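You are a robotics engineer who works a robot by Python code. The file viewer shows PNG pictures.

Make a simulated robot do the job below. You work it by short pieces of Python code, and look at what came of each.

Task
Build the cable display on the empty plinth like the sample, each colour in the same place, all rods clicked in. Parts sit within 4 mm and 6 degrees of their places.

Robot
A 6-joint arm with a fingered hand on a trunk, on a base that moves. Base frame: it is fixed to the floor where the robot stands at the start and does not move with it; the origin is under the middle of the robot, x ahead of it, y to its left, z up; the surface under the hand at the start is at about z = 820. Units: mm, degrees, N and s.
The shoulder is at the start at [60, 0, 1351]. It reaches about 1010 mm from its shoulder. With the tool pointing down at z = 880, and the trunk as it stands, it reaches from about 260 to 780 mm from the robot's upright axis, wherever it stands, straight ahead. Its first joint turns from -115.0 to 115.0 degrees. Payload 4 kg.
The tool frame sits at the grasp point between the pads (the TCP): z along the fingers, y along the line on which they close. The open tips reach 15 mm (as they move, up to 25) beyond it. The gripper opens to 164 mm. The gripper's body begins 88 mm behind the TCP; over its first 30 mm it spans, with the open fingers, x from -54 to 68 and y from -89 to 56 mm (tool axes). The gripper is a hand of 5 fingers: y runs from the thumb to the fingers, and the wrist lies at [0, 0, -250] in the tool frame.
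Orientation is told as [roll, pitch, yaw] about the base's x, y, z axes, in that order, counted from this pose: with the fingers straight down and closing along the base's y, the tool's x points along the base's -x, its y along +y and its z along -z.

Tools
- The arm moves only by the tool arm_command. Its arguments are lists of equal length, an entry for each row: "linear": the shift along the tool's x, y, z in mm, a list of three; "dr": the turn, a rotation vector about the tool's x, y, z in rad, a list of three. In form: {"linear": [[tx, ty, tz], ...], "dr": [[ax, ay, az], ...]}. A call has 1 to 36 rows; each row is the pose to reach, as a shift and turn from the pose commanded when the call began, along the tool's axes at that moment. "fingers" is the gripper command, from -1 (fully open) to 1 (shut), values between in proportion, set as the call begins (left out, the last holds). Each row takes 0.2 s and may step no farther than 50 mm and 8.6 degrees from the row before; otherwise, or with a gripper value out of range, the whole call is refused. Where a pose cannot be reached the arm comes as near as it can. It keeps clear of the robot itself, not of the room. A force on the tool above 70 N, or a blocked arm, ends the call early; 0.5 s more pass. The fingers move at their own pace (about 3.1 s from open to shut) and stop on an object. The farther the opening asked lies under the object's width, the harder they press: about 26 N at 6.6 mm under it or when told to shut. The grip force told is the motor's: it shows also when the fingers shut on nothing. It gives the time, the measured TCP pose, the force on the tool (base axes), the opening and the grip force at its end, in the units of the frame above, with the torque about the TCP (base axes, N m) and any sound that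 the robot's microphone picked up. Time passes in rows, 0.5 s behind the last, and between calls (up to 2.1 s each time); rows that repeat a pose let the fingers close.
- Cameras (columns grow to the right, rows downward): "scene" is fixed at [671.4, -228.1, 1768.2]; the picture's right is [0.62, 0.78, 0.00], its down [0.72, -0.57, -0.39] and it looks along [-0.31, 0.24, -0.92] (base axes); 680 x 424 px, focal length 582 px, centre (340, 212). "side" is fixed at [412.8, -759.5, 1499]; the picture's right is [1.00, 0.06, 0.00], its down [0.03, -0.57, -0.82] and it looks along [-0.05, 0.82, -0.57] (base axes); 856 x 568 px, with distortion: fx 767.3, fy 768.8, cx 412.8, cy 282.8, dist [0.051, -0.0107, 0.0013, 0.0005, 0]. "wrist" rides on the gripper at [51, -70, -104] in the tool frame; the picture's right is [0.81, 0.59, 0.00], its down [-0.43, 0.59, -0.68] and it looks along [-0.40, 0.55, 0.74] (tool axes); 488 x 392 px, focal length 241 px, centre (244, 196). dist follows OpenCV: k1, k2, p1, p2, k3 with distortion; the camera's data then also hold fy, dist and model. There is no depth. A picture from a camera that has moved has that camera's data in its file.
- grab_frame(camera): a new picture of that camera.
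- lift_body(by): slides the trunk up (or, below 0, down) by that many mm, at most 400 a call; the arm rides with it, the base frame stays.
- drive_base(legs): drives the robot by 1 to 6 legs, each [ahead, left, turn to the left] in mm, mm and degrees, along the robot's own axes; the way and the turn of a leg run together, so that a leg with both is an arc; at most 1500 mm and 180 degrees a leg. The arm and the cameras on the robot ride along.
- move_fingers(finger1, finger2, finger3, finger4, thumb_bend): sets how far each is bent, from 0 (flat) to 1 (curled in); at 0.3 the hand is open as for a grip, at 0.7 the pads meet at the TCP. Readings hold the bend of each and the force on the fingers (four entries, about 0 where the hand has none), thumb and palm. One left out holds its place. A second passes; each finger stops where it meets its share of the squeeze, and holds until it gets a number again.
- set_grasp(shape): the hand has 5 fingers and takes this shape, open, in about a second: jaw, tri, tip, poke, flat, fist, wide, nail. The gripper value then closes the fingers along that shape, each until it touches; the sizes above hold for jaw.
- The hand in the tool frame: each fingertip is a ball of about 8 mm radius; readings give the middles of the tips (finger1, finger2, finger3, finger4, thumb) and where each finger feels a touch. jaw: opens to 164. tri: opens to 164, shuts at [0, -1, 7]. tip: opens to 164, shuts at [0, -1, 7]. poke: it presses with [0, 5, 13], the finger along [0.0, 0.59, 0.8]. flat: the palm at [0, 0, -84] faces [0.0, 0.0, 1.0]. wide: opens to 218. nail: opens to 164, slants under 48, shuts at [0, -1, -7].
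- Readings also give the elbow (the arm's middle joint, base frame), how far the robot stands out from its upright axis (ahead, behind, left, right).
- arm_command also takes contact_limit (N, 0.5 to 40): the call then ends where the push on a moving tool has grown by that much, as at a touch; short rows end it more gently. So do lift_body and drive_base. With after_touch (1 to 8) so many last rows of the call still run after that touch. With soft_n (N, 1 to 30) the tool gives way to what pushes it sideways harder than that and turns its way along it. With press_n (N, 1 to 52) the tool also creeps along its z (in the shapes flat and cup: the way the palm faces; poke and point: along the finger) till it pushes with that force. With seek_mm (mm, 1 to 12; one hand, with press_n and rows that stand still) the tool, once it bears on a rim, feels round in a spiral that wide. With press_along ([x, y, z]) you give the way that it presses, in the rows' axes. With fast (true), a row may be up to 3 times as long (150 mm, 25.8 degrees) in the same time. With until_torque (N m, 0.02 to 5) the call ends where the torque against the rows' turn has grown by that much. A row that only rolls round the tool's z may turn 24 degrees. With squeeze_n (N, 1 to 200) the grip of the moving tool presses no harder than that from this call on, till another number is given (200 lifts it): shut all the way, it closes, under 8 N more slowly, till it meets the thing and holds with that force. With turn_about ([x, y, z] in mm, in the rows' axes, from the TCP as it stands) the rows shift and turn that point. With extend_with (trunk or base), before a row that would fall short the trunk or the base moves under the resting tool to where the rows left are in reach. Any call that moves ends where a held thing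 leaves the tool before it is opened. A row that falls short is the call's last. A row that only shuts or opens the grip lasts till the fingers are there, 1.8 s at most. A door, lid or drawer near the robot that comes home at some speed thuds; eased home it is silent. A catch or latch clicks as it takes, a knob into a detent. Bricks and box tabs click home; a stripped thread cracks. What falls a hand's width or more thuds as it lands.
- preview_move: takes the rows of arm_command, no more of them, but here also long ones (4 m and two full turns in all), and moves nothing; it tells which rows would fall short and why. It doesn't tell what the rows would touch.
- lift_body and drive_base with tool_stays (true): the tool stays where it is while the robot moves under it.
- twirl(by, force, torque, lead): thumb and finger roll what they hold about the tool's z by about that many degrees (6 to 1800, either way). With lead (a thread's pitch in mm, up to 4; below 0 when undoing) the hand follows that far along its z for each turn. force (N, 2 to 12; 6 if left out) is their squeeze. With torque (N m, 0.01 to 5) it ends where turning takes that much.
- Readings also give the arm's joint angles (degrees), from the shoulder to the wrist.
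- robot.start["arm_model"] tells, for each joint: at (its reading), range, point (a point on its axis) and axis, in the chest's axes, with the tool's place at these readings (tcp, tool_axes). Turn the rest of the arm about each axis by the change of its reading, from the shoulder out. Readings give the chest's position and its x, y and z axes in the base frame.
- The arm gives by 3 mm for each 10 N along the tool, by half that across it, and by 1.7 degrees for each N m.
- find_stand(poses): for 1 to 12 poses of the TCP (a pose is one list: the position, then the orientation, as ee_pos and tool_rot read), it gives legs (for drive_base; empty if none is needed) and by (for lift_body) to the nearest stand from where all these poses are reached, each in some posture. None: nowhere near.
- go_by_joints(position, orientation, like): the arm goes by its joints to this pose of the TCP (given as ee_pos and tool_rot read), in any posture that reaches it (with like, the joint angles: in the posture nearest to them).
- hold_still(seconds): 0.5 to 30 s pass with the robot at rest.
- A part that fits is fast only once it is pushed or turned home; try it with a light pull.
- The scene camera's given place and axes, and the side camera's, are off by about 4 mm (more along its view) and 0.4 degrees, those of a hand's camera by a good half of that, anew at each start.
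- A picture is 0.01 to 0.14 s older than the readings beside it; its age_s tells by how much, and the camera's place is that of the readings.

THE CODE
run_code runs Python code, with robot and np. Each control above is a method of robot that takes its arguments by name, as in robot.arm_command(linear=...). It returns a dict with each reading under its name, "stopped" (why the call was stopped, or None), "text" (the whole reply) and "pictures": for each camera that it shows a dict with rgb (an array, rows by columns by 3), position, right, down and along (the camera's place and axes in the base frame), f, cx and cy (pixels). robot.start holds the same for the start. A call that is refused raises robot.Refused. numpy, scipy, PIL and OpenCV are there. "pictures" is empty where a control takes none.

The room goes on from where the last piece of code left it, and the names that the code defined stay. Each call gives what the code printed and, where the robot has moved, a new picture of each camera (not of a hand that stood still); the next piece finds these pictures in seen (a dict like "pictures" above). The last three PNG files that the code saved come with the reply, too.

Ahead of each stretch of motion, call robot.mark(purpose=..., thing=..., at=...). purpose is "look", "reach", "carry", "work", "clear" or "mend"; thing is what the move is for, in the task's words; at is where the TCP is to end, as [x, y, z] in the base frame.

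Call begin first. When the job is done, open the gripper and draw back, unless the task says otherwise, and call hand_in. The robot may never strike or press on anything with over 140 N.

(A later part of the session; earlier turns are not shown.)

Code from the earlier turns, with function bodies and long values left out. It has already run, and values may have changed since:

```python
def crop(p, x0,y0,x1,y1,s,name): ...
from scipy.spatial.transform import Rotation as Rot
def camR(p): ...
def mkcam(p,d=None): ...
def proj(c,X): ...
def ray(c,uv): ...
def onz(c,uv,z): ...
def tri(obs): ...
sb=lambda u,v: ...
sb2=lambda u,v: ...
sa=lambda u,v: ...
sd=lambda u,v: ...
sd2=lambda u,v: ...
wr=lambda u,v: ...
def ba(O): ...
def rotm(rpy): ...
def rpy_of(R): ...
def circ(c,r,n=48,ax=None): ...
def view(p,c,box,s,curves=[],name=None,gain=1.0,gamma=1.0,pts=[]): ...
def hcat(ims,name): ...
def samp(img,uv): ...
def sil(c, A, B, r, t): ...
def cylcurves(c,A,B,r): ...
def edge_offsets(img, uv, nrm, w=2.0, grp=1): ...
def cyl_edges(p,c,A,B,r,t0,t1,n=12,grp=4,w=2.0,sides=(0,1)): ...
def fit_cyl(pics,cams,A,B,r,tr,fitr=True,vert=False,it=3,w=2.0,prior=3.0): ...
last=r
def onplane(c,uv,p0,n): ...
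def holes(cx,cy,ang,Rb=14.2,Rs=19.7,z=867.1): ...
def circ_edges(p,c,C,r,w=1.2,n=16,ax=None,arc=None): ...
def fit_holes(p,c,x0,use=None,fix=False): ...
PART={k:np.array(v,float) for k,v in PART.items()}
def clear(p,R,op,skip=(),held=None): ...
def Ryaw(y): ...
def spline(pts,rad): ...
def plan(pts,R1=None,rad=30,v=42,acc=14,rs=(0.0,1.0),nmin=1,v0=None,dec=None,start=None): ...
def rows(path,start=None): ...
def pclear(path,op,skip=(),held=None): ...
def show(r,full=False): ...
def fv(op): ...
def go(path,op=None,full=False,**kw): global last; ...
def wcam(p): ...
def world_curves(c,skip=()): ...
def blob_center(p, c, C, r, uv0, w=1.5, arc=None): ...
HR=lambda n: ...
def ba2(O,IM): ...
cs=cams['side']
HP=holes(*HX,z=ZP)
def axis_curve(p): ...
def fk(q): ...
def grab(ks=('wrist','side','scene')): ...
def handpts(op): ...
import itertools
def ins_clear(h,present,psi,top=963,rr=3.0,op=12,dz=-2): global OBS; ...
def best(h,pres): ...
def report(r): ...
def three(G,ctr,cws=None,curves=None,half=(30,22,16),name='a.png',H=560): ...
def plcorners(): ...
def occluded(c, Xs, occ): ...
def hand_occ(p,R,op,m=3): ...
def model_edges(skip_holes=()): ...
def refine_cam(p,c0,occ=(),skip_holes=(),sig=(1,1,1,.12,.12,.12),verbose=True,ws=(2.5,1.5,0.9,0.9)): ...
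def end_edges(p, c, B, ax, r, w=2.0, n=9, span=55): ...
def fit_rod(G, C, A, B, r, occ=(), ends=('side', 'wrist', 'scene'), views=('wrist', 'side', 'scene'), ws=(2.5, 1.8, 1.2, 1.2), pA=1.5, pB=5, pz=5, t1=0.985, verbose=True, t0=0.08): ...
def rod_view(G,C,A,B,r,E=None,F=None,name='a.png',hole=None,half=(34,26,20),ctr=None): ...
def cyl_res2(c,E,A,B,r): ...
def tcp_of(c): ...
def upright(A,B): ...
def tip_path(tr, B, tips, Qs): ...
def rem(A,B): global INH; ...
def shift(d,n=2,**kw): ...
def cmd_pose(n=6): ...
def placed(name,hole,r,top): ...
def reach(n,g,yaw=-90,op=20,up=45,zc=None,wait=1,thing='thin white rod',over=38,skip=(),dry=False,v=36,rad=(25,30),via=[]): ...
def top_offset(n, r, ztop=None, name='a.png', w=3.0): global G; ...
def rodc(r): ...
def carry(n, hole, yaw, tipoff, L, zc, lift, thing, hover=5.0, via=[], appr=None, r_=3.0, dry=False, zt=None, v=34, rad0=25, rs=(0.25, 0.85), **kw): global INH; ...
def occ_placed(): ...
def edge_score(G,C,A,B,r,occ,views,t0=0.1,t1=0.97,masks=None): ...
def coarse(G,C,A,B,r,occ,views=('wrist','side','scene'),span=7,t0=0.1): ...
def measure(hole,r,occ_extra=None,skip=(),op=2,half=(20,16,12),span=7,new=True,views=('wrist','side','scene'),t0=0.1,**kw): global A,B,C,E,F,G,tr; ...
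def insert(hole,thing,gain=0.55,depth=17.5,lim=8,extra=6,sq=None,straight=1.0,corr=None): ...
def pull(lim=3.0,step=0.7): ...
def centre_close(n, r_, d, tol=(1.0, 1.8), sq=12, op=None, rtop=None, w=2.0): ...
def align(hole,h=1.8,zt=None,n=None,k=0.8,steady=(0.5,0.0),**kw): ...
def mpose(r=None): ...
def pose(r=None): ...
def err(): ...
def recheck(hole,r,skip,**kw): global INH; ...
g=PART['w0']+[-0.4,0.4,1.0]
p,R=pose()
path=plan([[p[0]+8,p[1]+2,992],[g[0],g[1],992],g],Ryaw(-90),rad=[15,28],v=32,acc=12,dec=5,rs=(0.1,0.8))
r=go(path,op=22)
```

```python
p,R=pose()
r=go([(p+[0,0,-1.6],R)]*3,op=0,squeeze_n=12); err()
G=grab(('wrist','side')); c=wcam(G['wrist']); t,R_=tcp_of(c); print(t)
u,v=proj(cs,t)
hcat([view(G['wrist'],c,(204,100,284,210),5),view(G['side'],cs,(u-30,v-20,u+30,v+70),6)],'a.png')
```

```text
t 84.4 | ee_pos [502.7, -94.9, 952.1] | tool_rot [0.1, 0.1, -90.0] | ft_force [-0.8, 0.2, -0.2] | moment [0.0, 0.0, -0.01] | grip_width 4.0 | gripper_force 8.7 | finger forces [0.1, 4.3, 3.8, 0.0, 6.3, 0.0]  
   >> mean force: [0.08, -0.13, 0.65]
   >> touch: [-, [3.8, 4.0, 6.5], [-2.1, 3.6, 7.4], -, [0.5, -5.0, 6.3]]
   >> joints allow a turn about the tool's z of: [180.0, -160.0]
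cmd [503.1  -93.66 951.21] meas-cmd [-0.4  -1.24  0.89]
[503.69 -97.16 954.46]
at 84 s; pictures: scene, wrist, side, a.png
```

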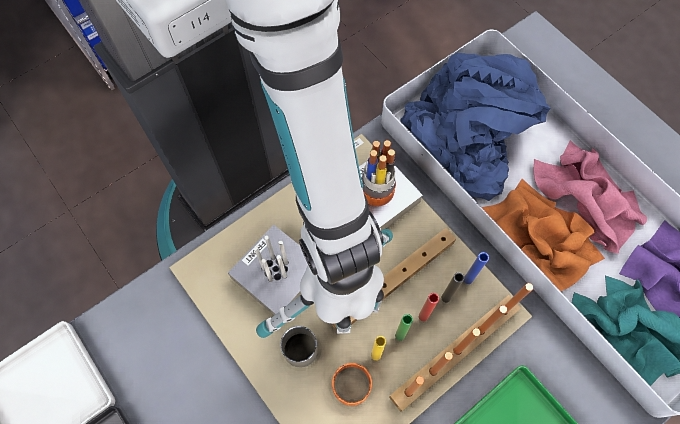

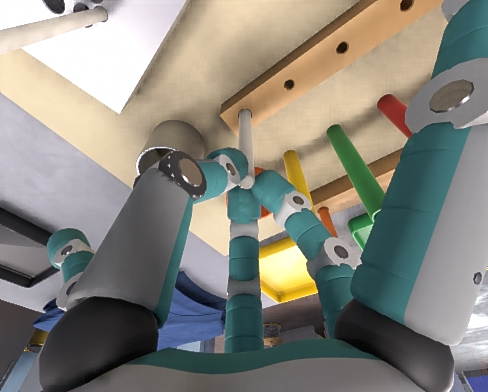

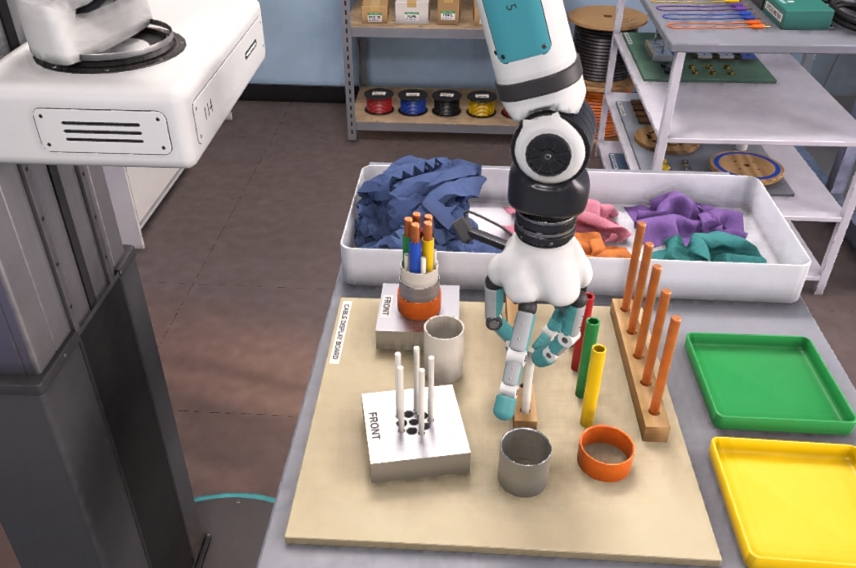

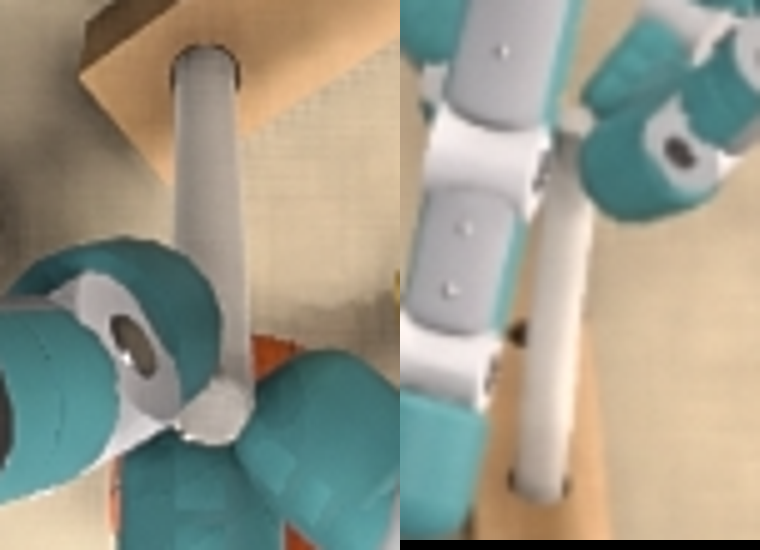

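```python
r=carry('w0','h0',-92,(0.5,0.3),108.5,1090,138,'thick white rod',r_=4.6,hover=6,dry=True,rad0=60)
```

```text
rows 15 clear [(32.6, 'mat'), (64.3, 'yellow'), (72.8, 'w5'), (19.8, 'w5'), (11.5, 'w2'), (11.4, 'w2'), (9.7, 'w3')]
at 84 s; pictures: none, as the robot has not moved
```

```python
r=carry('w0','h0',-92,(0.5,0.3),108.5,1092,140,'thick white rod',r_=4.6,hover=6,rad0=60); err()
SK=('h1','h2','h3','h4','h5')
measure('h0',4.6,skip=SK,op=4,half=(26,20,14))
```

```text
rows 15 clear [(32.9, 'mat'), (64.3, 'yellow'), (73.6, 'w5'), (21.6, 'w5'), (11.5, 'w2'), (11.4, 'w2'), (9.7, 'w3')]
t 87.8 | ee_pos [375.2, -129.8, 984.0] | tool_rot [0.3, 0.2, -91.6] | ft_force [0.0, -0.9, -0.4] | moment [0.02, -0.01, -0.01] | grip_width 5.0 | gripper_force 11.9 | finger forces [0.0, 7.4, 6.0, 0.1, 11.0, 0.0]  
   >> touch: [-, [4.4, 5.1, 6.2], [-1.4, 3.9, 6.7], -, [0.9, -4.6, 5.8]]
   >> joints allow a turn about the tool's z of: [190.0, -150.0]
fk [ 374.2  -129.34  985.27] [22.6, 33.2, 0.0, 136.0, 1.6, 10.6, -22.6] [None, [4.4, 5.1, 6.2], [-1.4, 3.9, 6.7], None, [0.9, -4.6, 5.8]]
cmd [ 375.15 -129.47  983.42] meas-cmd [ 0.05 -0.33  0.58]
cam fix [ 1.43  0.84 -0.89 -0.01 -0.05 -0.11] n 99 med 0.11
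coarse [ 377.83 -128.12  976.68] [ 376.1  -128.43  875.17]
rod A [ 378.48 -128.51  976.68] B [ 376.78 -128.5   875.17] r {'wrist': 4.61, 'side': 4.73, 'scene': 4.64} {'wrist': (24, 0.05), 'side': (23, 0.06), 'scene': (4, 0.11)}
in hand [0.58 1.18 7.  ] [  0.    -1.01 108.49] tcp [ 377.25 -129.1   983.67] [  0.27   0.31 -91.62]
tip-hole [1.46 0.83 5.67] lean [ 0.96 -0.01]
at 88 s; pictures: scene, wrist, side, a.png
```

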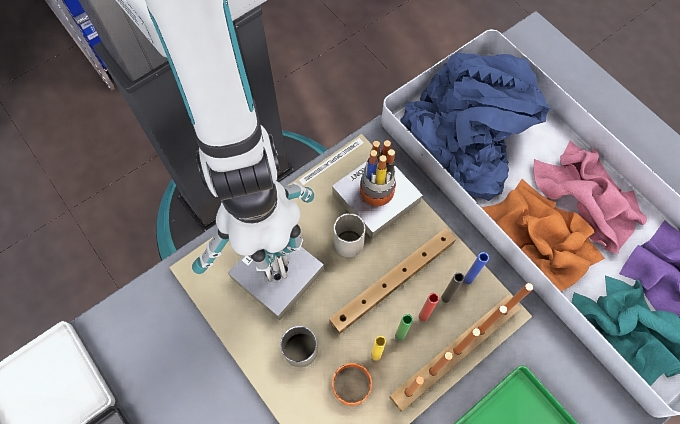

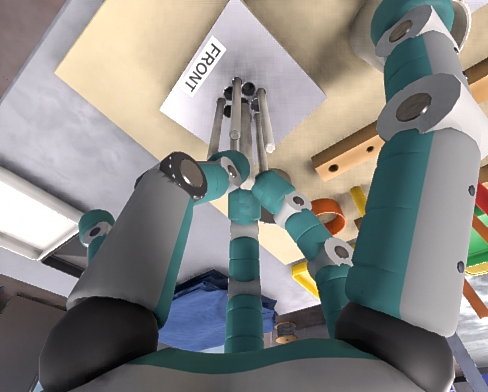

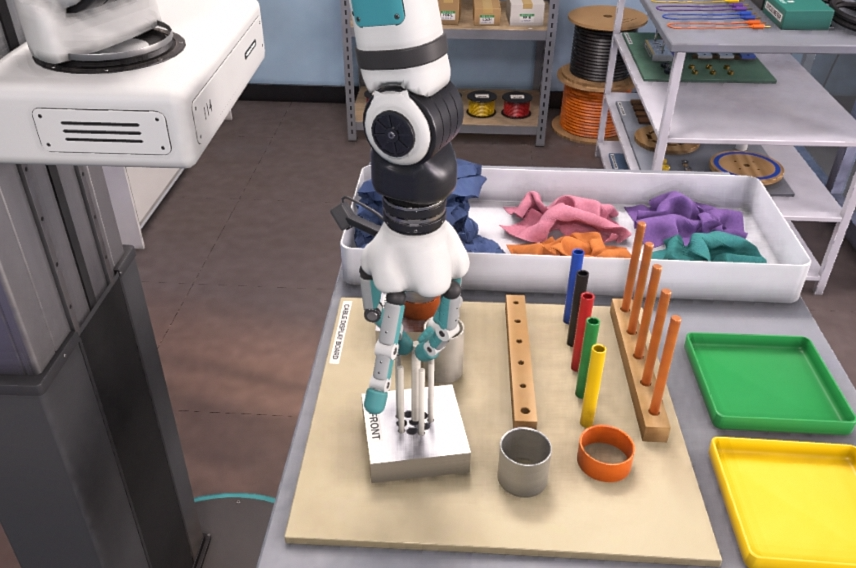

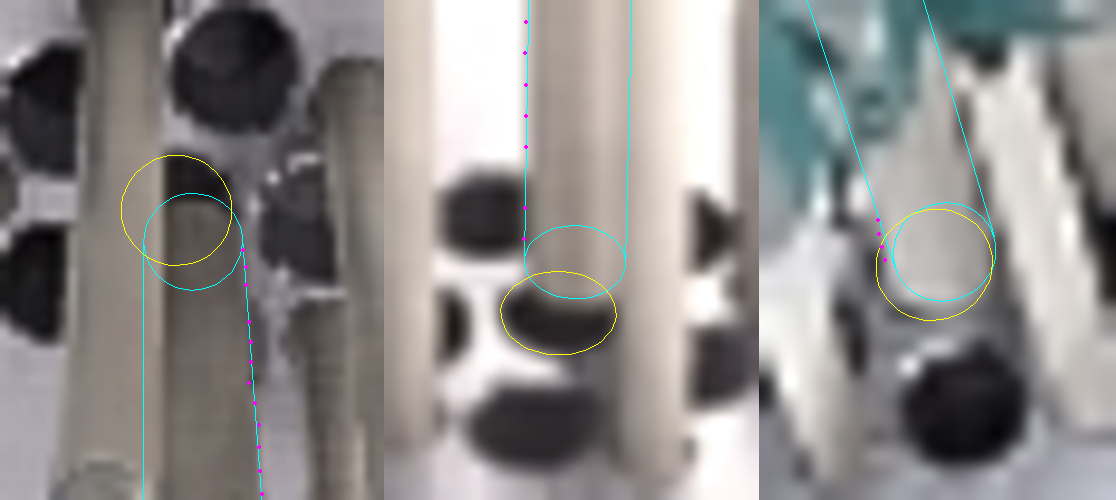

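```python
p,R=pose(); y0=rpy_of(R)[2]
def Rz(a): return Rot.from_euler('z',a,degrees=True).as_matrix()
st_=[((-0.9,-0.5,-1.5),4.5),((-1.1,-0.6,-3.5),9.5),((-1.1,-0.6,-5.5),12.5),((-1.1,-0.6,-7.5),12.8),((-1.3,-0.6,-9.7),12.8)]
robot.mark(purpose="carry",thing="thick white rod",at=(p+st_[-1][0]).round(1).tolist())
r=go([(p+o,Rz(a)@R) for o,a in st_],contact_limit=3); err()
recheck('h0',4.6,SK,op=4,half=(26,20,14))
```

```text
t 89.3 | ee_pos [375.8, -131.6, 973.5] | tool_rot [0.0, 0.2, -79.3] | ft_force [0.3, -0.8, -0.4] | moment [0.0, -0.01, 0.01] | grip_width 5.0 | gripper_force 12.0 | finger forces [0.1, 7.5, 6.1, 0.0, 11.1, 0.0]  
   >> touch: [-, [3.3, 4.3, 5.5], [-1.5, 3.5, 6.9], -, [1.3, -3.8, 7.0]]
   >> joints allow a turn about the tool's z of: [210.0, -140.0]
cmd [ 373.87 -130.13  973.87] meas-cmd [ 1.93 -1.47 -0.37]
cam fix [ 0.27  2.31 -1.51 -0.01 -0.06 -0.08] n 100 med 0.11
rod A [ 376.48 -129.55  966.66] B [ 374.73 -129.26  865.16] r {'wrist': 4.59, 'side': 4.6, 'scene': 4.62} {'wrist': (5, 0.11), 'side': (16, 0.03), 'scene': (11, 0.03)}
in hand [0.75 1.2  7.  ] [  1.    -0.41 108.5 ] tcp [ 375.45 -130.54  973.66] [ -0.04   0.21 -79.25]
tip-hole [-0.59  0.06 -4.34] lean [ 0.99 -0.16]
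at 89 s; pictures: scene, wrist, side, a.png
```

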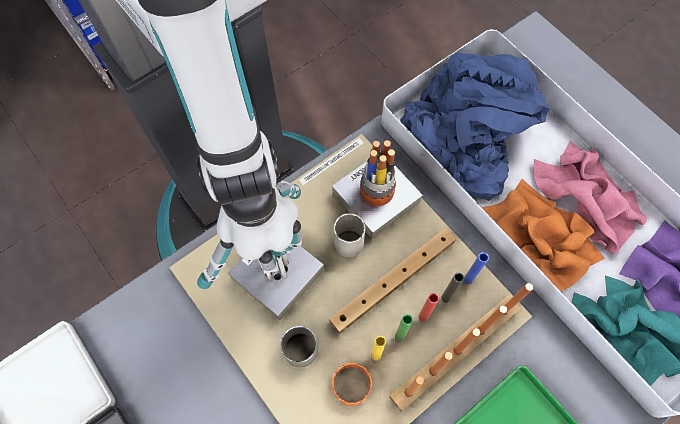

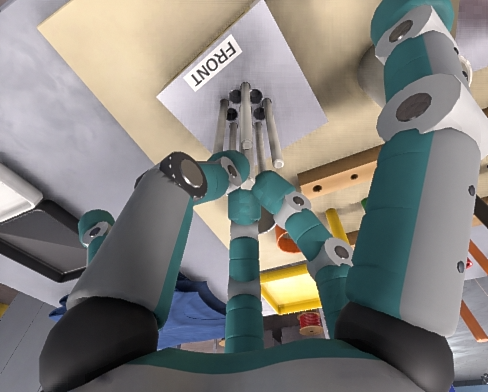

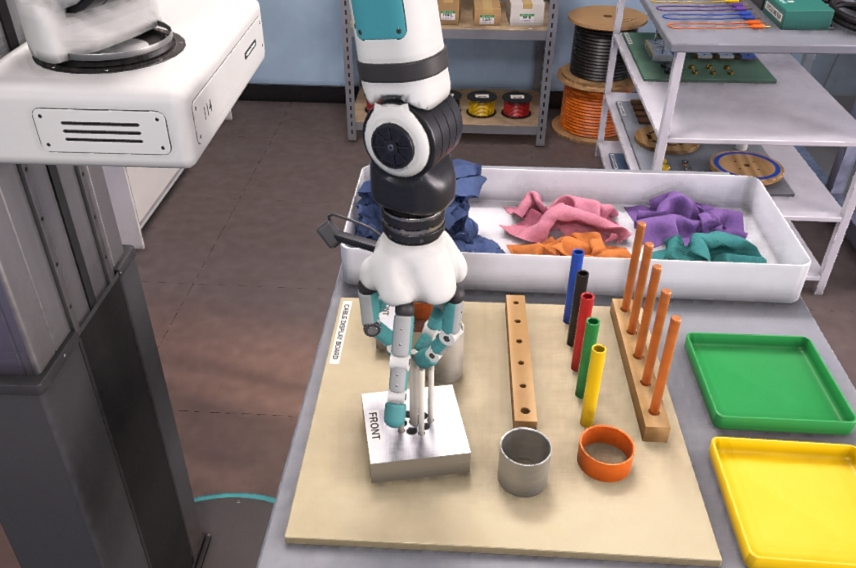

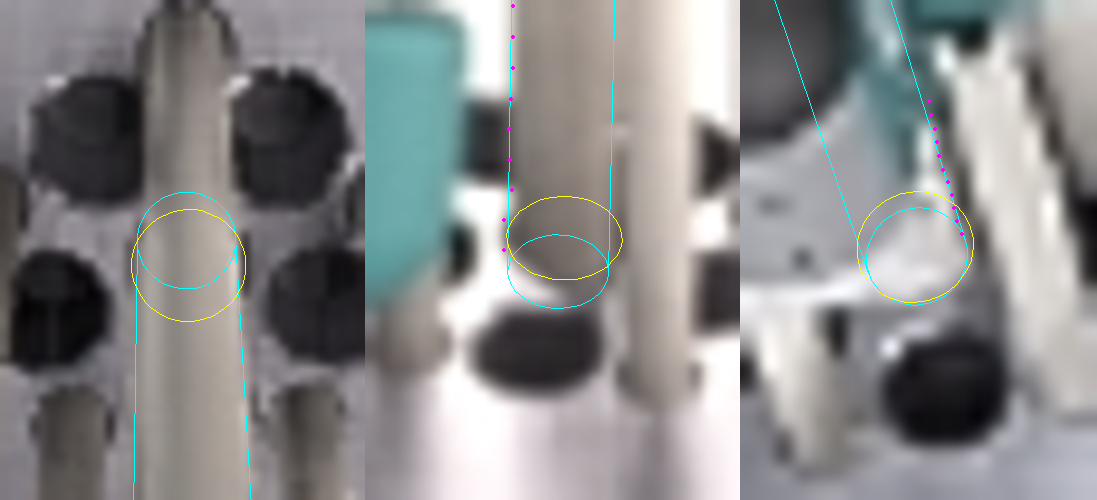

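```python
p,R=pose()
robot.mark(purpose="reach",thing="top of the thick white rod",at=(p+[0,0.8,12]).round(1).tolist())
r=go([(p+[0,0.6,0],R),(p+[0,0.8,1],R),(p+[0,0.8,7],R),(p+[0,0.8,12],R)],op=12.5); err()
G=grab(); c0=wcam(G['wrist']); t,R_=tcp_of(c0)
cw_=refine_cam(G['wrist'],c0,hand_occ(t,R_,12)+occ_placed(),skip_holes=SK+('h0',)); t,R_=tcp_of(cw_); print('true',t)
cu=[circ([*HP[k][:2],963],4.6 if k=='h0' else 3) for k in SK+('h0',)]
u,v=proj(cs,[*HP['h0'][:2],963])
hcat([view(G['wrist'],cw_,(204,100,294,210),5,cu),view(G['side'],cs,(u-30,v-25,u+30,v+65),6,cu)],'a.png')
```

```text
t 91.4 | ee_pos [375.4, -130.2, 986.1] | tool_rot [0.0, 0.2, -79.4] | ft_force [0.0, -1.0, 0.5] | moment [-0.02, 0.0, 0.02] | grip_width 12.1 | gripper_force 0.0 | finger forces [0.1, 0.0, 0.0, 0.1, 0.0, 0.0]  
   >> joints allow a turn about the tool's z of: [210.0, -140.0]
cmd [ 373.91 -129.53  985.74] meas-cmd [ 1.49 -0.67  0.36]
cam fix [ 1.64 -0.16 -0.4   0.01 -0.01 -0.02] n 106 med 0.12
true [ 376.57 -129.51  985.78]
at 91 s; pictures: scene, wrist, side, a.png
```

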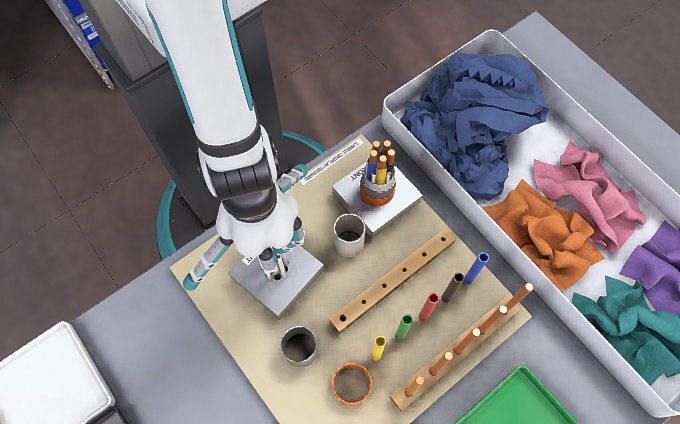

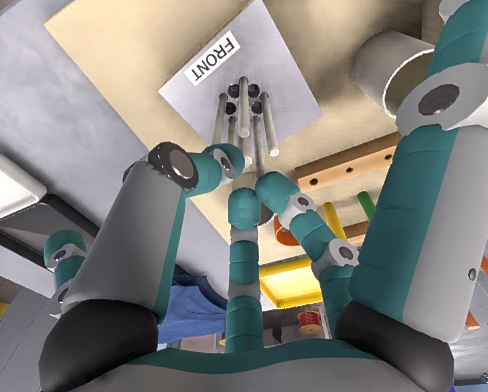

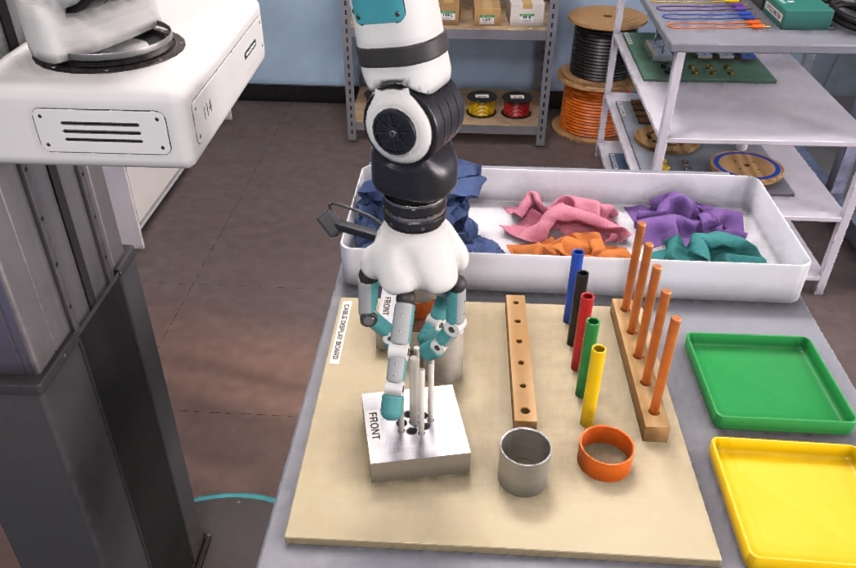

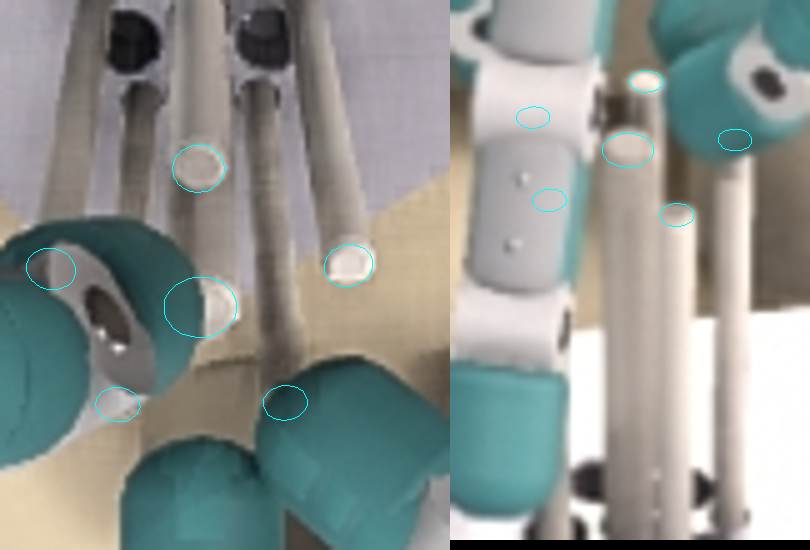

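```python
p,R=pose()
robot.mark(purpose="work",thing="thick white rod",at=[*HP['h0'][:2].round(1),977])
zs=[0.5,3,5.5,7.5,9.2,10.7,12.2,13.7,15]
r=go([(p+[-0.8*min(1,z/3),0,-z],R) for z in zs],op=0,contact_limit=9); print(r['fingertips'])
```

```text
t 94.3 | ee_pos [373.5, -129.4, 975.7] | tool_rot [0.0, 0.2, -79.4] | ft_force [-0.1, 0.6, 3.1] | moment [0.01, -0.02, 0.04] | grip_width 0.1 | gripper_force 12.1 | finger forces [0.0, 0.0, 0.1, 0.0, 0.0, 0.0] | STOP stopped in row 9: the force on the tool changed by as much as was asked; the commanded pose now lies on the row's line, as far along as the tool got
   >> joints allow a turn about the tool's z of: [210.0, -140.0]
   >> heard: snap
   >> stopped in row 9: the force on the tool changed by as much as was asked; the commanded pose now lies on the row's line, as far along as the tool got
[[88.8, -29.7, 4.9], [6.4, 3.7, 10.8], [-6.3, 4.4, 10.1], [-88.8, -29.2, 5.3], [0.5, -5.2, 5.8]]
at 94 s; pictures: scene, wrist, side
```

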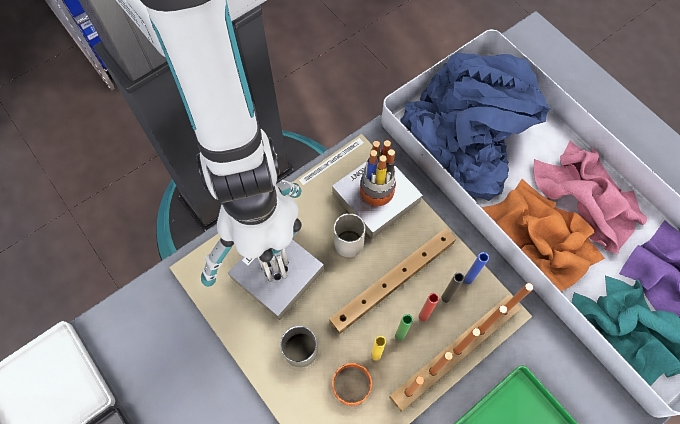

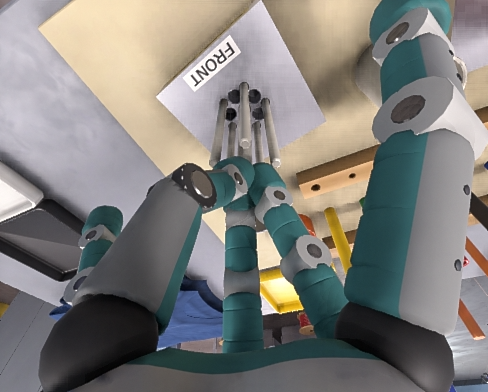

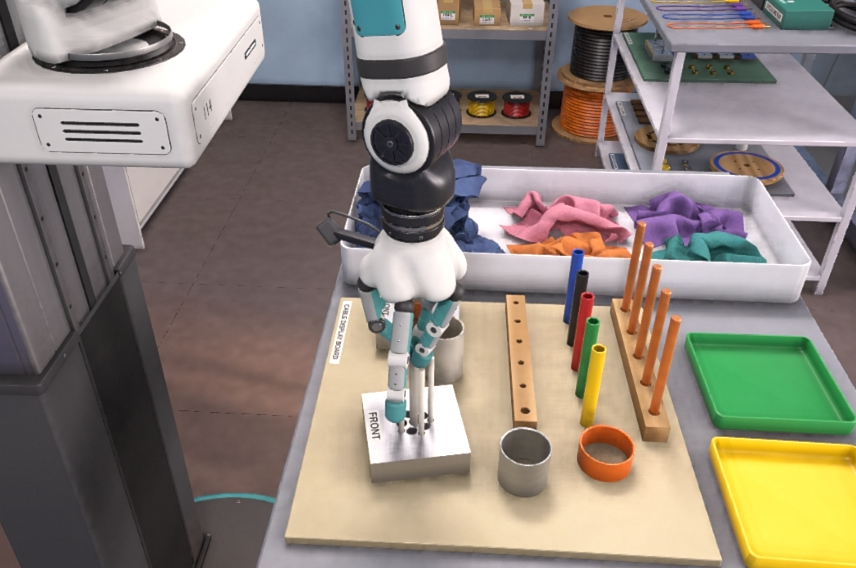

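```python
G=grab(); c0=wcam(G['wrist']); t,R_=tcp_of(c0)
cw_=refine_cam(G['wrist'],c0,hand_occ(t,R_,4)+occ_placed(),skip_holes=SK+('h0',)); t,R_=tcp_of(cw_); print('true',t,rpy_of(R_)); err()
tipsw=[t+R_@np.array(q) for q in last['fingertips']]
u,v=proj(cs,[*HP['h0'][:2],963])
hcat([view(G['wrist'],cw_,(194,130,304,240),6,cu+[(circ(q,8,ax=q-cw_['C']),(255,255,0)) for q in tipsw]),view(G['side'],cs,(u-25,v-40,u+30,v+25),10,cu+[(circ(q,8,ax=q-cs['C']),(255,255,0)) for q in tipsw])],'a.png')
print(last['bend'])
```

```text
cam fix [ 1.61  1.94 -0.01 -0.01 -0.04 -0.12] n 110 med 0.13
true [ 375.03 -129.32  976.13] [  0.05   0.24 -79.25]
cmd [ 373.43 -129.67  974.88] meas-cmd [0.07 0.27 0.82]
[0.27, 0.67, 0.67, 0.27, 0.7]
at 94 s; pictures: scene, wrist, side, a.png
```

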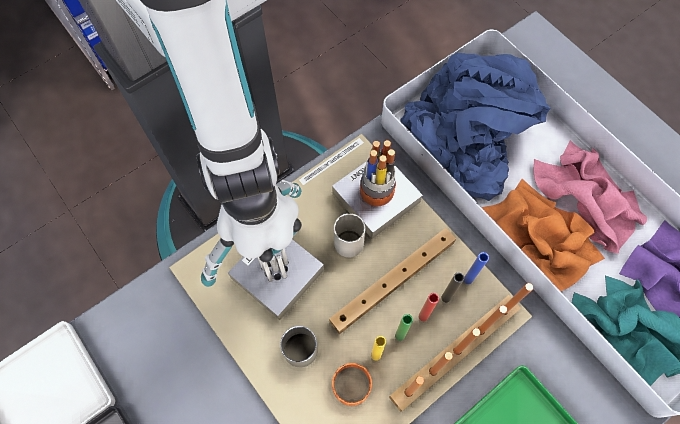

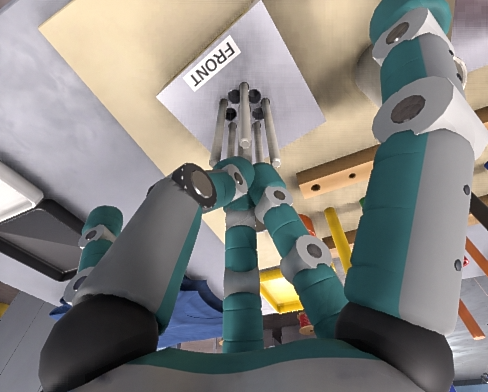

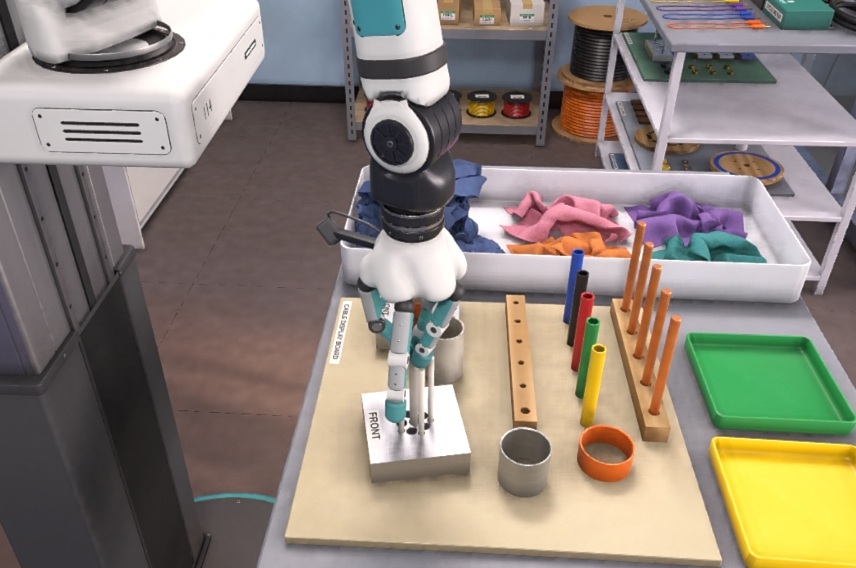

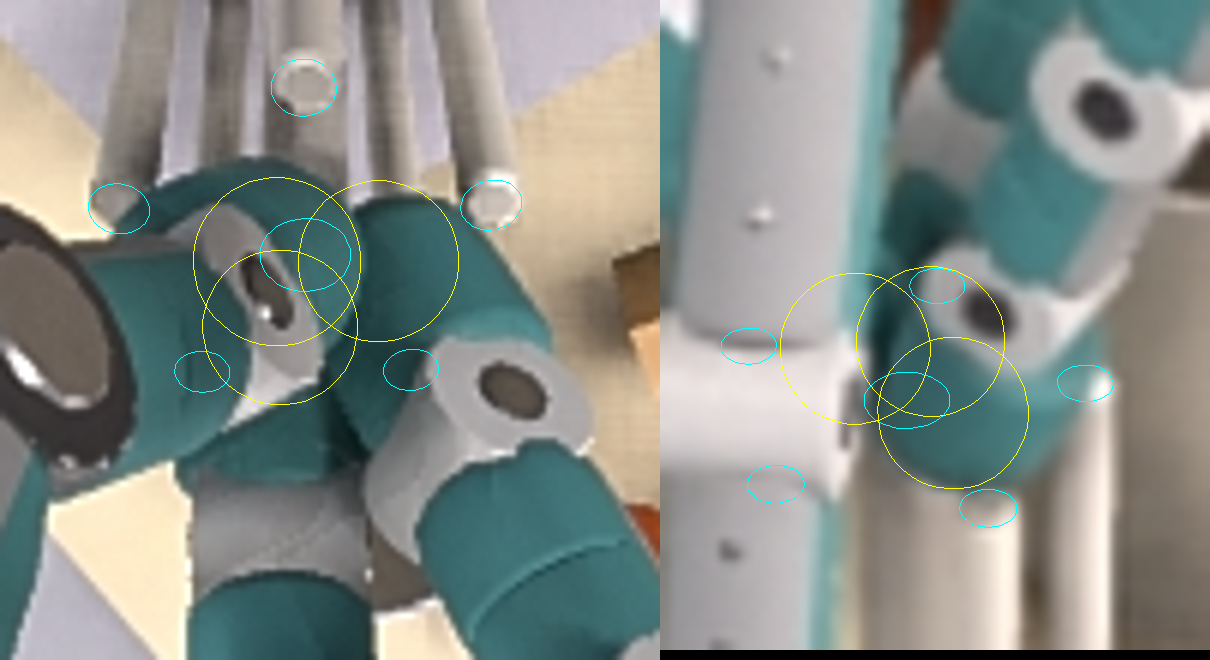

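```python
p,R=pose()
robot.mark(purpose="reach",thing="thick white rod",at=[*HP['h0'][:2].round(1),967])
zs=[1.5,1.5,-1,-3.5,-5.5,-7,-8.2]
r=go([(p+[0.3,0,z],Rz(0.5)@R) for z in zs],op=12,contact_limit=2.5); print(r['fingertips'],r.get('touch'))
def where(op,skip):
    global G,cw_
    G=grab(); c0=wcam(G['wrist']); t,R_=tcp_of(c0)
    cw_=refine_cam(G['wrist'],c0,hand_occ(t,R_,op)+occ_placed(),skip_holes=skip); t,R_=tcp_of(cw_); print('true',t,rpy_of(R_)); err(); return t,R_
t,R_=where(12,SK+('h0',))
view(G['wrist'],cw_,(194,130,304,240),6,cu,'a.png')
```

```text
t 96.0 | ee_pos [373.4, -130.0, 965.2] | tool_rot [-0.1, 0.2, -78.9] | ft_force [0.8, -0.5, 0.5] | moment [-0.01, 0.0, -0.02] | grip_width 12.4 | gripper_force 0.0 | finger forces [0.1, 0.1, 0.1, 0.1, 0.0, 0.0]  
   >> joints allow a turn about the tool's z of: [210.0, -140.0]
[[113.3, -37.0, -10.8], [7.2, 11.9, 6.4], [-7.9, 11.2, 5.5], [-110.8, -35.3, -9.0], [-0.9, -14.2, 7.1]] None
cam fix [ 1.6   0.07 -0.43 -0.01 -0.13 -0.19] n 107 med 0.14
true [ 373.87 -129.17  966.82] [  0.1    0.42 -78.76]
cmd [ 373.32 -129.53  966.42] meas-cmd [ 0.08 -0.47 -1.22]
at 96 s; pictures: scene, wrist, side, a.png
```

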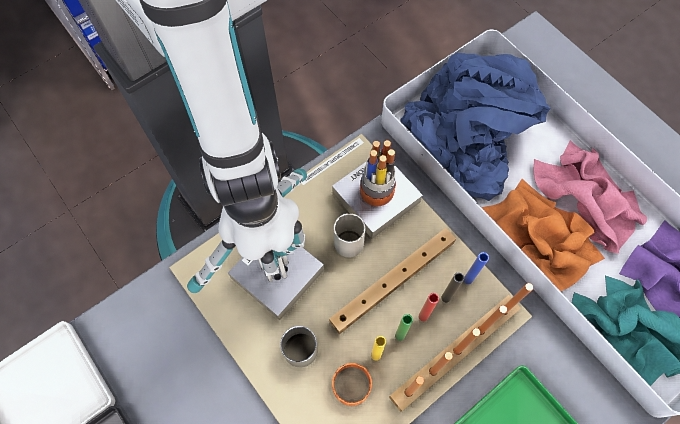

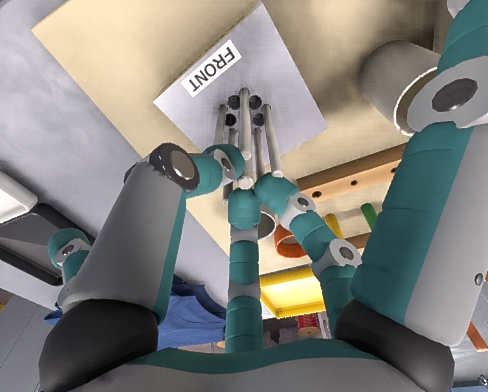

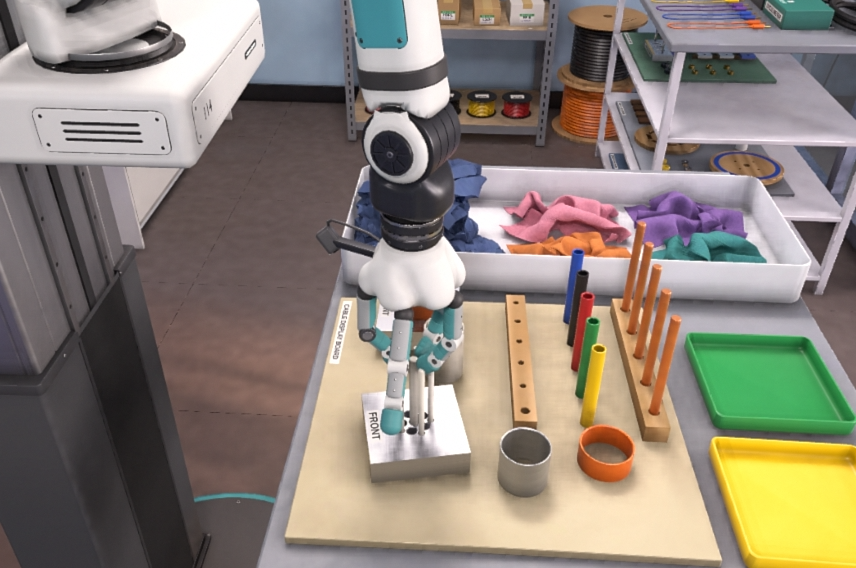

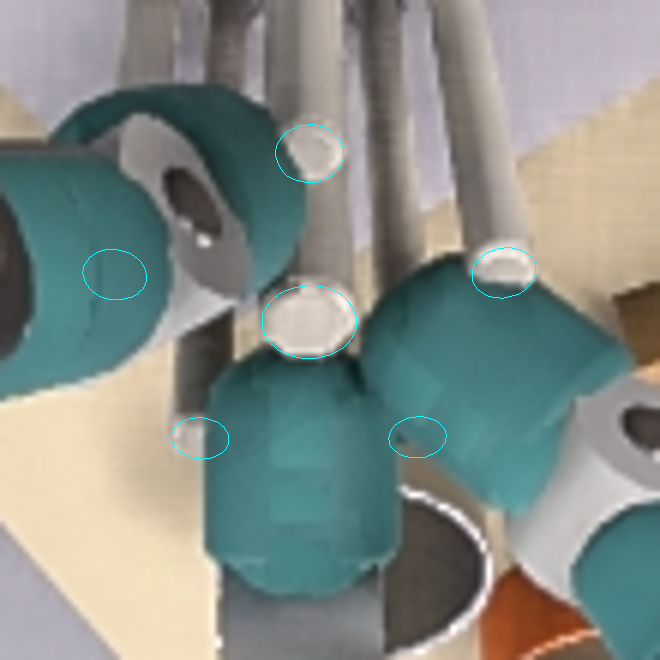

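```python
p,R=pose()
robot.mark(purpose="work",thing="thick white rod",at=[*HP['h0'][:2].round(1),968])
r=go([(p+[0.7,0,0],R)]*2,op=0,squeeze_n=12)
r=pull()
```

```text
t 97.3 | ee_pos [373.1, -129.3, 966.8] | tool_rot [-0.2, 0.2, -78.8] | ft_force [-1.1, -0.3, 0.1] | moment [-0.02, -0.02, 0.0] | grip_width 5.9 | gripper_force 7.9 | finger forces [0.0, 4.2, 4.6, 0.1, 7.4, 0.0]  
   >> touch: [-, [3.1, 4.5, 6.8], [-2.9, 3.3, 6.1], -, [0.8, -3.8, 7.2]]
   >> joints allow a turn about the tool's z of: [210.0, -140.0]
t 98.6 | ee_pos [372.6, -129.5, 967.3] | tool_rot [-0.1, 0.2, -78.8] | ft_force [0.0, 0.2, -0.5] | moment [0.01, -0.04, 0.01] | grip_width 5.9 | gripper_force 8.6 | finger forces [0.0, 4.3, 4.7, 0.0, 6.9, 0.0] | STOP stopped in row 4: the force on the tool changed by as much as was asked; the commanded pose now lies on the row's line, as far along as the tool got
   >> touch: [-, [2.9, 4.1, 7.1], [-3.1, 4.1, 7.1], -, [0.6, -3.7, 6.7]]
   >> joints allow a turn about the tool's z of: [210.0, -140.0]
   >> stopped in row 4: the force on the tool changed by as much as was asked; the commanded pose now lies on the row's line, as far along as the tool got
rose 0.82
at 99 s; pictures: scene, wrist, side
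```

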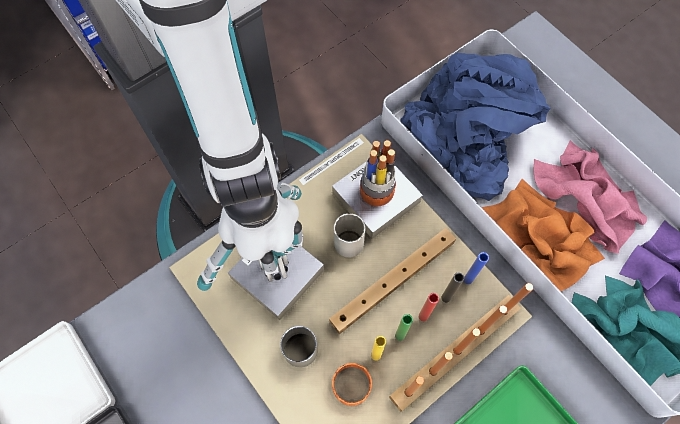

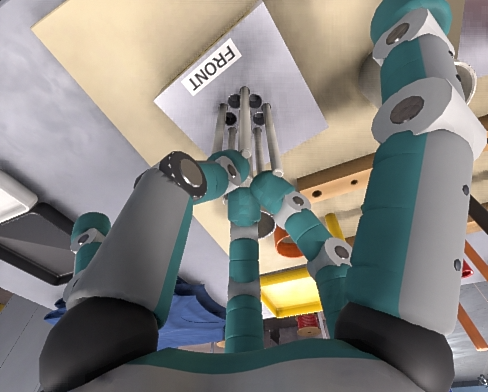

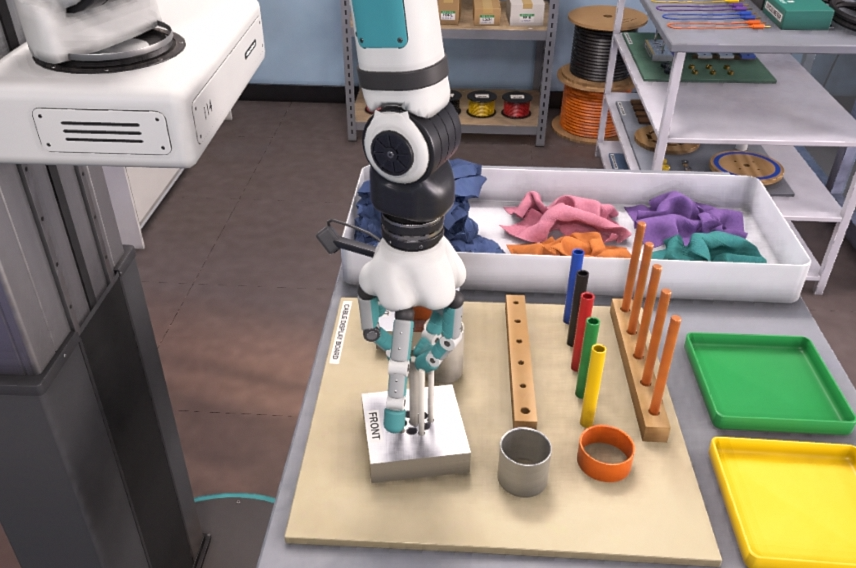

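```python
placed('w0','h0',4.6,963)
def fing(op,angs=(-90,54,126),dense=12):
    rho=8+op/2; f=op/164
    ch=[(45+30*f,-43),(25+61*f,-14),(rho,6.7)]; out=[]
    for ang in angs:
        e=np.array([np.cos(np.radians(ang)),np.sin(np.radians(ang))])
        for (r0,z0),(r1,z1) in zip(ch[:-1],ch[1:]):
            for t in np.linspace(0,1,dense): out.append([*(e*(r0+t*(r1-r0))),z0+t*(z1-z0)])
    return np.array(out)
def cclear(h,pres,psi,dz=2.5,ops=(7,14),angs=(-90,54,126),r_=5.25,top=1009.3,sh=(0,0)):
    best=99
    for op in ops:
        W=np.array([HP[h][0]+sh[0],HP[h][1]+sh[1],top+dz])+fing(op,angs)@Ryaw(psi).T
        for k in pres:
            dr=np.hypot(W[:,0]-HP[k][0],W[:,1]-HP[k][1])-r_; dzz=W[:,2]-top
            d=np.where((dr>0)&(dzz>0),np.hypot(dr,dzz),np.maximum(dr,dzz))-8
            best=min(best,d.min())
    return round(float(best),1)
Hs=['H1','H2','H3','H4','H5']; PS=list(range(-180,1,3)); memo={}
def bestc(h,pres):
    key=(h,frozenset(pres))
    if key not in memo: memo[key]=max((min(cclear(h,pres,ps),5)-0.008*abs(ps+90),ps,cclear(h,pres,ps)) for ps in PS)
    return memo[key]
res=[]
for o in itertools.permutations(Hs):
    b=[bestc(o[i],o[:i]) for i in range(5)]
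    res.append((min(x[0] for x in b[:4])+0.15*sum(x[0] for x in b),o,b))
res.sort(reverse=True)
for x in res[:8]: print(x[1],[(c_,p_) for a,p_,c_ in x[2]])
for h in Hs:
    oth=[k for k in Hs if k!=h]
    print(h,'last:',[max((cclear(h,oth,ps,dz=dz,ops=ops),ps) for ps in PS) for dz in (2.5,4.5) for ops in ((7,),(12,))])
```

```text
('H1', 'H5', 'H4', 'H2', 'H3') [(99.0, -90), (3.5, -60), (3.1, -135), (-1.2, -72), (-3.1, -42)]
('H2', 'H3', 'H5', 'H4', 'H1') [(99.0, -90), (3.5, -24), (5.3, -105), (-1.2, -108), (-5.2, -126)]
('H5', 'H1', 'H4', 'H2', 'H3') [(99.0, -90), (3.5, -24), (3.1, -135), (-1.2, -72), (-3.1, -42)]
('H5', 'H4', 'H1', 'H2', 'H3') [(99.0, -90), (3.5, -132), (2.9, -21), (-1.2, -72), (-3.1, -42)]
('H4', 'H5', 'H1', 'H2', 'H3') [(99.0, -90), (3.5, -168), (2.9, -21), (-1.2, -72), (-3.1, -42)]
('H1', 'H2', 'H3', 'H5', 'H4') [(99.0, -90), (3.5, -96), (2.9, -21), (-1.4, -84), (-3.1, -114)]
('H2', 'H3', 'H1', 'H5', 'H4') [(99.0, -90), (3.5, -24), (3.1, -135), (-1.4, -84), (-3.1, -114)]
('H2', 'H1', 'H3', 'H5', 'H4') [(99.0, -90), (3.5, -132), (2.9, -21), (-1.4, -84), (-3.1, -114)]
H1 last: [(-3.8, -24), (-4.6, -21), (-3.8, -24), (-3.8, -24)]
H2 last: [(-3.8, -96), (-4.6, -93), (-3.8, -96), (-3.8, -96)]
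H3 last: [(-1.2, -42), (-2.5, -42), (-0.2, -42), (-1.7, -42)]
H4 last: [(-1.2, -114), (-2.5, -114), (-0.2, -114), (-1.7, -114)]
H5 last: [(-2.2, -180), (-3.7, -180), (-1.2, -180), (-2.7, -180)]
at 99 s; pictures: none, as the robot has not moved
```

```python
memo={}
def bestc(h,pres):
    key=(h,frozenset(pres))
    if key not in memo: memo[key]=max((min(cclear(h,pres,ps,dz=3.3,ops=(7.5,11.5)),4)-0.01*abs(ps+90),ps,cclear(h,pres,ps,dz=3.3,ops=(7.5,)),cclear(h,pres,ps,dz=3.3,ops=(11.5,))) for ps in PS)
    return memo[key]
res=[]
for o in itertools.permutations(Hs):
    b=[bestc(o[i],o[:i]) for i in range(5)]
    res.append((sum(x[0] for x in b)+2*b[3][0]+b[4][0],o,b))
res.sort(reverse=True)
for x in res[:10]: print(x[1],[z[1:] for z in x[2]])
for n in ['c1','c2','c3','c4','c5']:
    print(n,[(y,)+clear(PART[n]+[0,0,2],Ryaw(y),24,skip=(n,)) for y in (-100,-90,-80)])
```

```text
('H1', 'H2', 'H3', 'H5', 'H4') [(-90, 99.0, 99.0), (-96, 3.6, 4.4), (-24, 3.5, 3.1), (-84, -1.0, -0.7), (-114, -0.9, -2.1)]
('H2', 'H3', 'H1', 'H5', 'H4') [(-90, 99.0, 99.0), (-24, 3.6, 4.4), (-135, 3.2, 3.6), (-84, -1.0, -0.7), (-114, -0.9, -2.1)]
('H2', 'H1', 'H3', 'H5', 'H4') [(-90, 99.0, 99.0), (-132, 3.6, 4.4), (-24, 3.5, 3.1), (-84, -1.0, -0.7), (-114, -0.9, -2.1)]
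('H1', 'H5', 'H4', 'H2', 'H3') [(-90, 99.0, 99.0), (-60, 3.6, 4.4), (-135, 3.2, 3.6), (-75, -0.6, -1.1), (-42, -0.9, -2.1)]
('H1', 'H2', 'H5', 'H3', 'H4') [(-90, 99.0, 99.0), (-96, 3.6, 4.4), (-63, 3.2, 3.6), (-147, -0.6, -1.1), (-114, -0.9, -2.1)]
('H5', 'H1', 'H4', 'H2', 'H3') [(-90, 99.0, 99.0), (-24, 3.6, 4.4), (-135, 3.2, 3.6), (-75, -0.6, -1.1), (-42, -0.9, -2.1)]
('H5', 'H4', 'H1', 'H2', 'H3') [(-90, 99.0, 99.0), (-132, 3.6, 4.4), (-24, 3.5, 3.1), (-75, -0.6, -1.1), (-42, -0.9, -2.1)]
('H1', 'H5', 'H2', 'H3', 'H4') [(-90, 99.0, 99.0), (-60, 3.6, 4.4), (-96, 3.5, 3.1), (-147, -0.6, -1.1), (-114, -0.9, -2.1)]
('H2', 'H1', 'H5', 'H3', 'H4') [(-90, 99.0, 99.0), (-132, 3.6, 4.4), (-63, 3.2, 3.6), (-147, -0.6, -1.1), (-114, -0.9, -2.1)]
('H4', 'H5', 'H1', 'H2', 'H3') [(-90, 99.0, 99.0), (-168, 3.6, 4.4), (-24, 3.5, 3.1), (-75, -0.6, -1.1), (-42, -0.9, -2.1)]
c1 [(-100, 7.9, 'c3'), (-90, 22.3, 'c3'), (-80, 21.5, 'c2')]
c2 [(-100, 7.8, 'c4'), (-90, 22.1, 'c4'), (-80, 21.8, 'c3')]
c3 [(-100, 8.0, 'c5'), (-90, 21.4, 'c1'), (-80, 7.0, 'c1')]
c4 [(-100, 21.5, 'c3'), (-90, 21.8, 'c2'), (-80, 7.6, 'c2')]
c5 [(-100, 21.7, 'c4'), (-90, 21.6, 'c3'), (-80, 7.4, 'c3')]
at 99 s; pictures: none, as the robot has not moved
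```

```python
def leave(op,thing,up=22,d=(0,0)):
    p,R=pose(); robot.mark(purpose="clear",thing=thing,at=(p+[d[0],d[1],up]).round(1).tolist())
    return go([(p+[d[0],d[1],0],R),(p+[d[0],d[1],0.3*up],R),(p+[d[0],d[1],up],R)],op=op)
def reach2(n,g,zc,op,thing,yaw=-90,via=[],rad=30,v=38,dry=False,rs=(0.1,0.8)):
    p,R=pose(); dd=(g-p)[:2]; dd=dd/np.linalg.norm(dd)
    path=plan([[p[0]+10*dd[0],p[1]+10*dd[1],zc]]+via+[[g[0],g[1],zc],g],Ryaw(yaw),rad=[20]+[60]*len(via)+[rad],v=v,acc=13,dec=5,rs=rs)
    print('rows',len(path),[clear(a,b,op,skip=(n,)) for a,b in path[::2]])
    if dry: print(robot.preview_move(**rows(path))['text']); return
    robot.mark(purpose="reach",thing=thing,at=np.round(g,1).tolist())
    r=go(path,op=op); err(); return r
leave(12,'thick white rod',up=20)
g=PART['c1']+[-0.3,0.2,0.0]
r=reach2('c1',g,1040,24,'copper rod')
d=top_offset('c1',5.0,ztop=996.6)
```

```text
t 100.3 | ee_pos [373.3, -129.6, 985.8] | tool_rot [-0.1, 0.2, -78.9] | ft_force [-0.5, -0.4, 0.0] | moment [-0.03, -0.01, 0.0] | grip_width 10.8 | gripper_force 0.1 | finger forces [0.0, 0.0, 0.1, 0.1, 0.0, 0.0]  
   >> joints allow a turn about the tool's z of: [210.0, -140.0]
rows 14 [(15.6, 'w5'), (58.8, 'w0'), (81.2, 'w5'), (71.1, 'yellow'), (46.6, 'c2'), (30.6, 'c2'), (23.3, 'c3')]
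t 103.5 | ee_pos [652.4, -83.5, 995.9] | tool_rot [0.4, -0.3, -89.6] | ft_force [0.1, -0.1, 0.0] | moment [-0.03, 0.0, -0.04] | grip_width 23.0 | gripper_force 0.1 | finger forces [0.0, 0.0, 0.1, 0.0, 0.0, 0.1]  
   >> joints allow a turn about the tool's z of: [180.0, -160.0]
cmd [652.77 -85.25 998.06] meas-cmd [-0.37  1.75 -2.16]
top at [654.09 -88.41 996.6 ] r 4.94 tcp [653.26 -85.44 997.15] offset (base) [ 0.83 -2.97 -0.55]
at 104 s; pictures: scene, wrist, side, a.png
```

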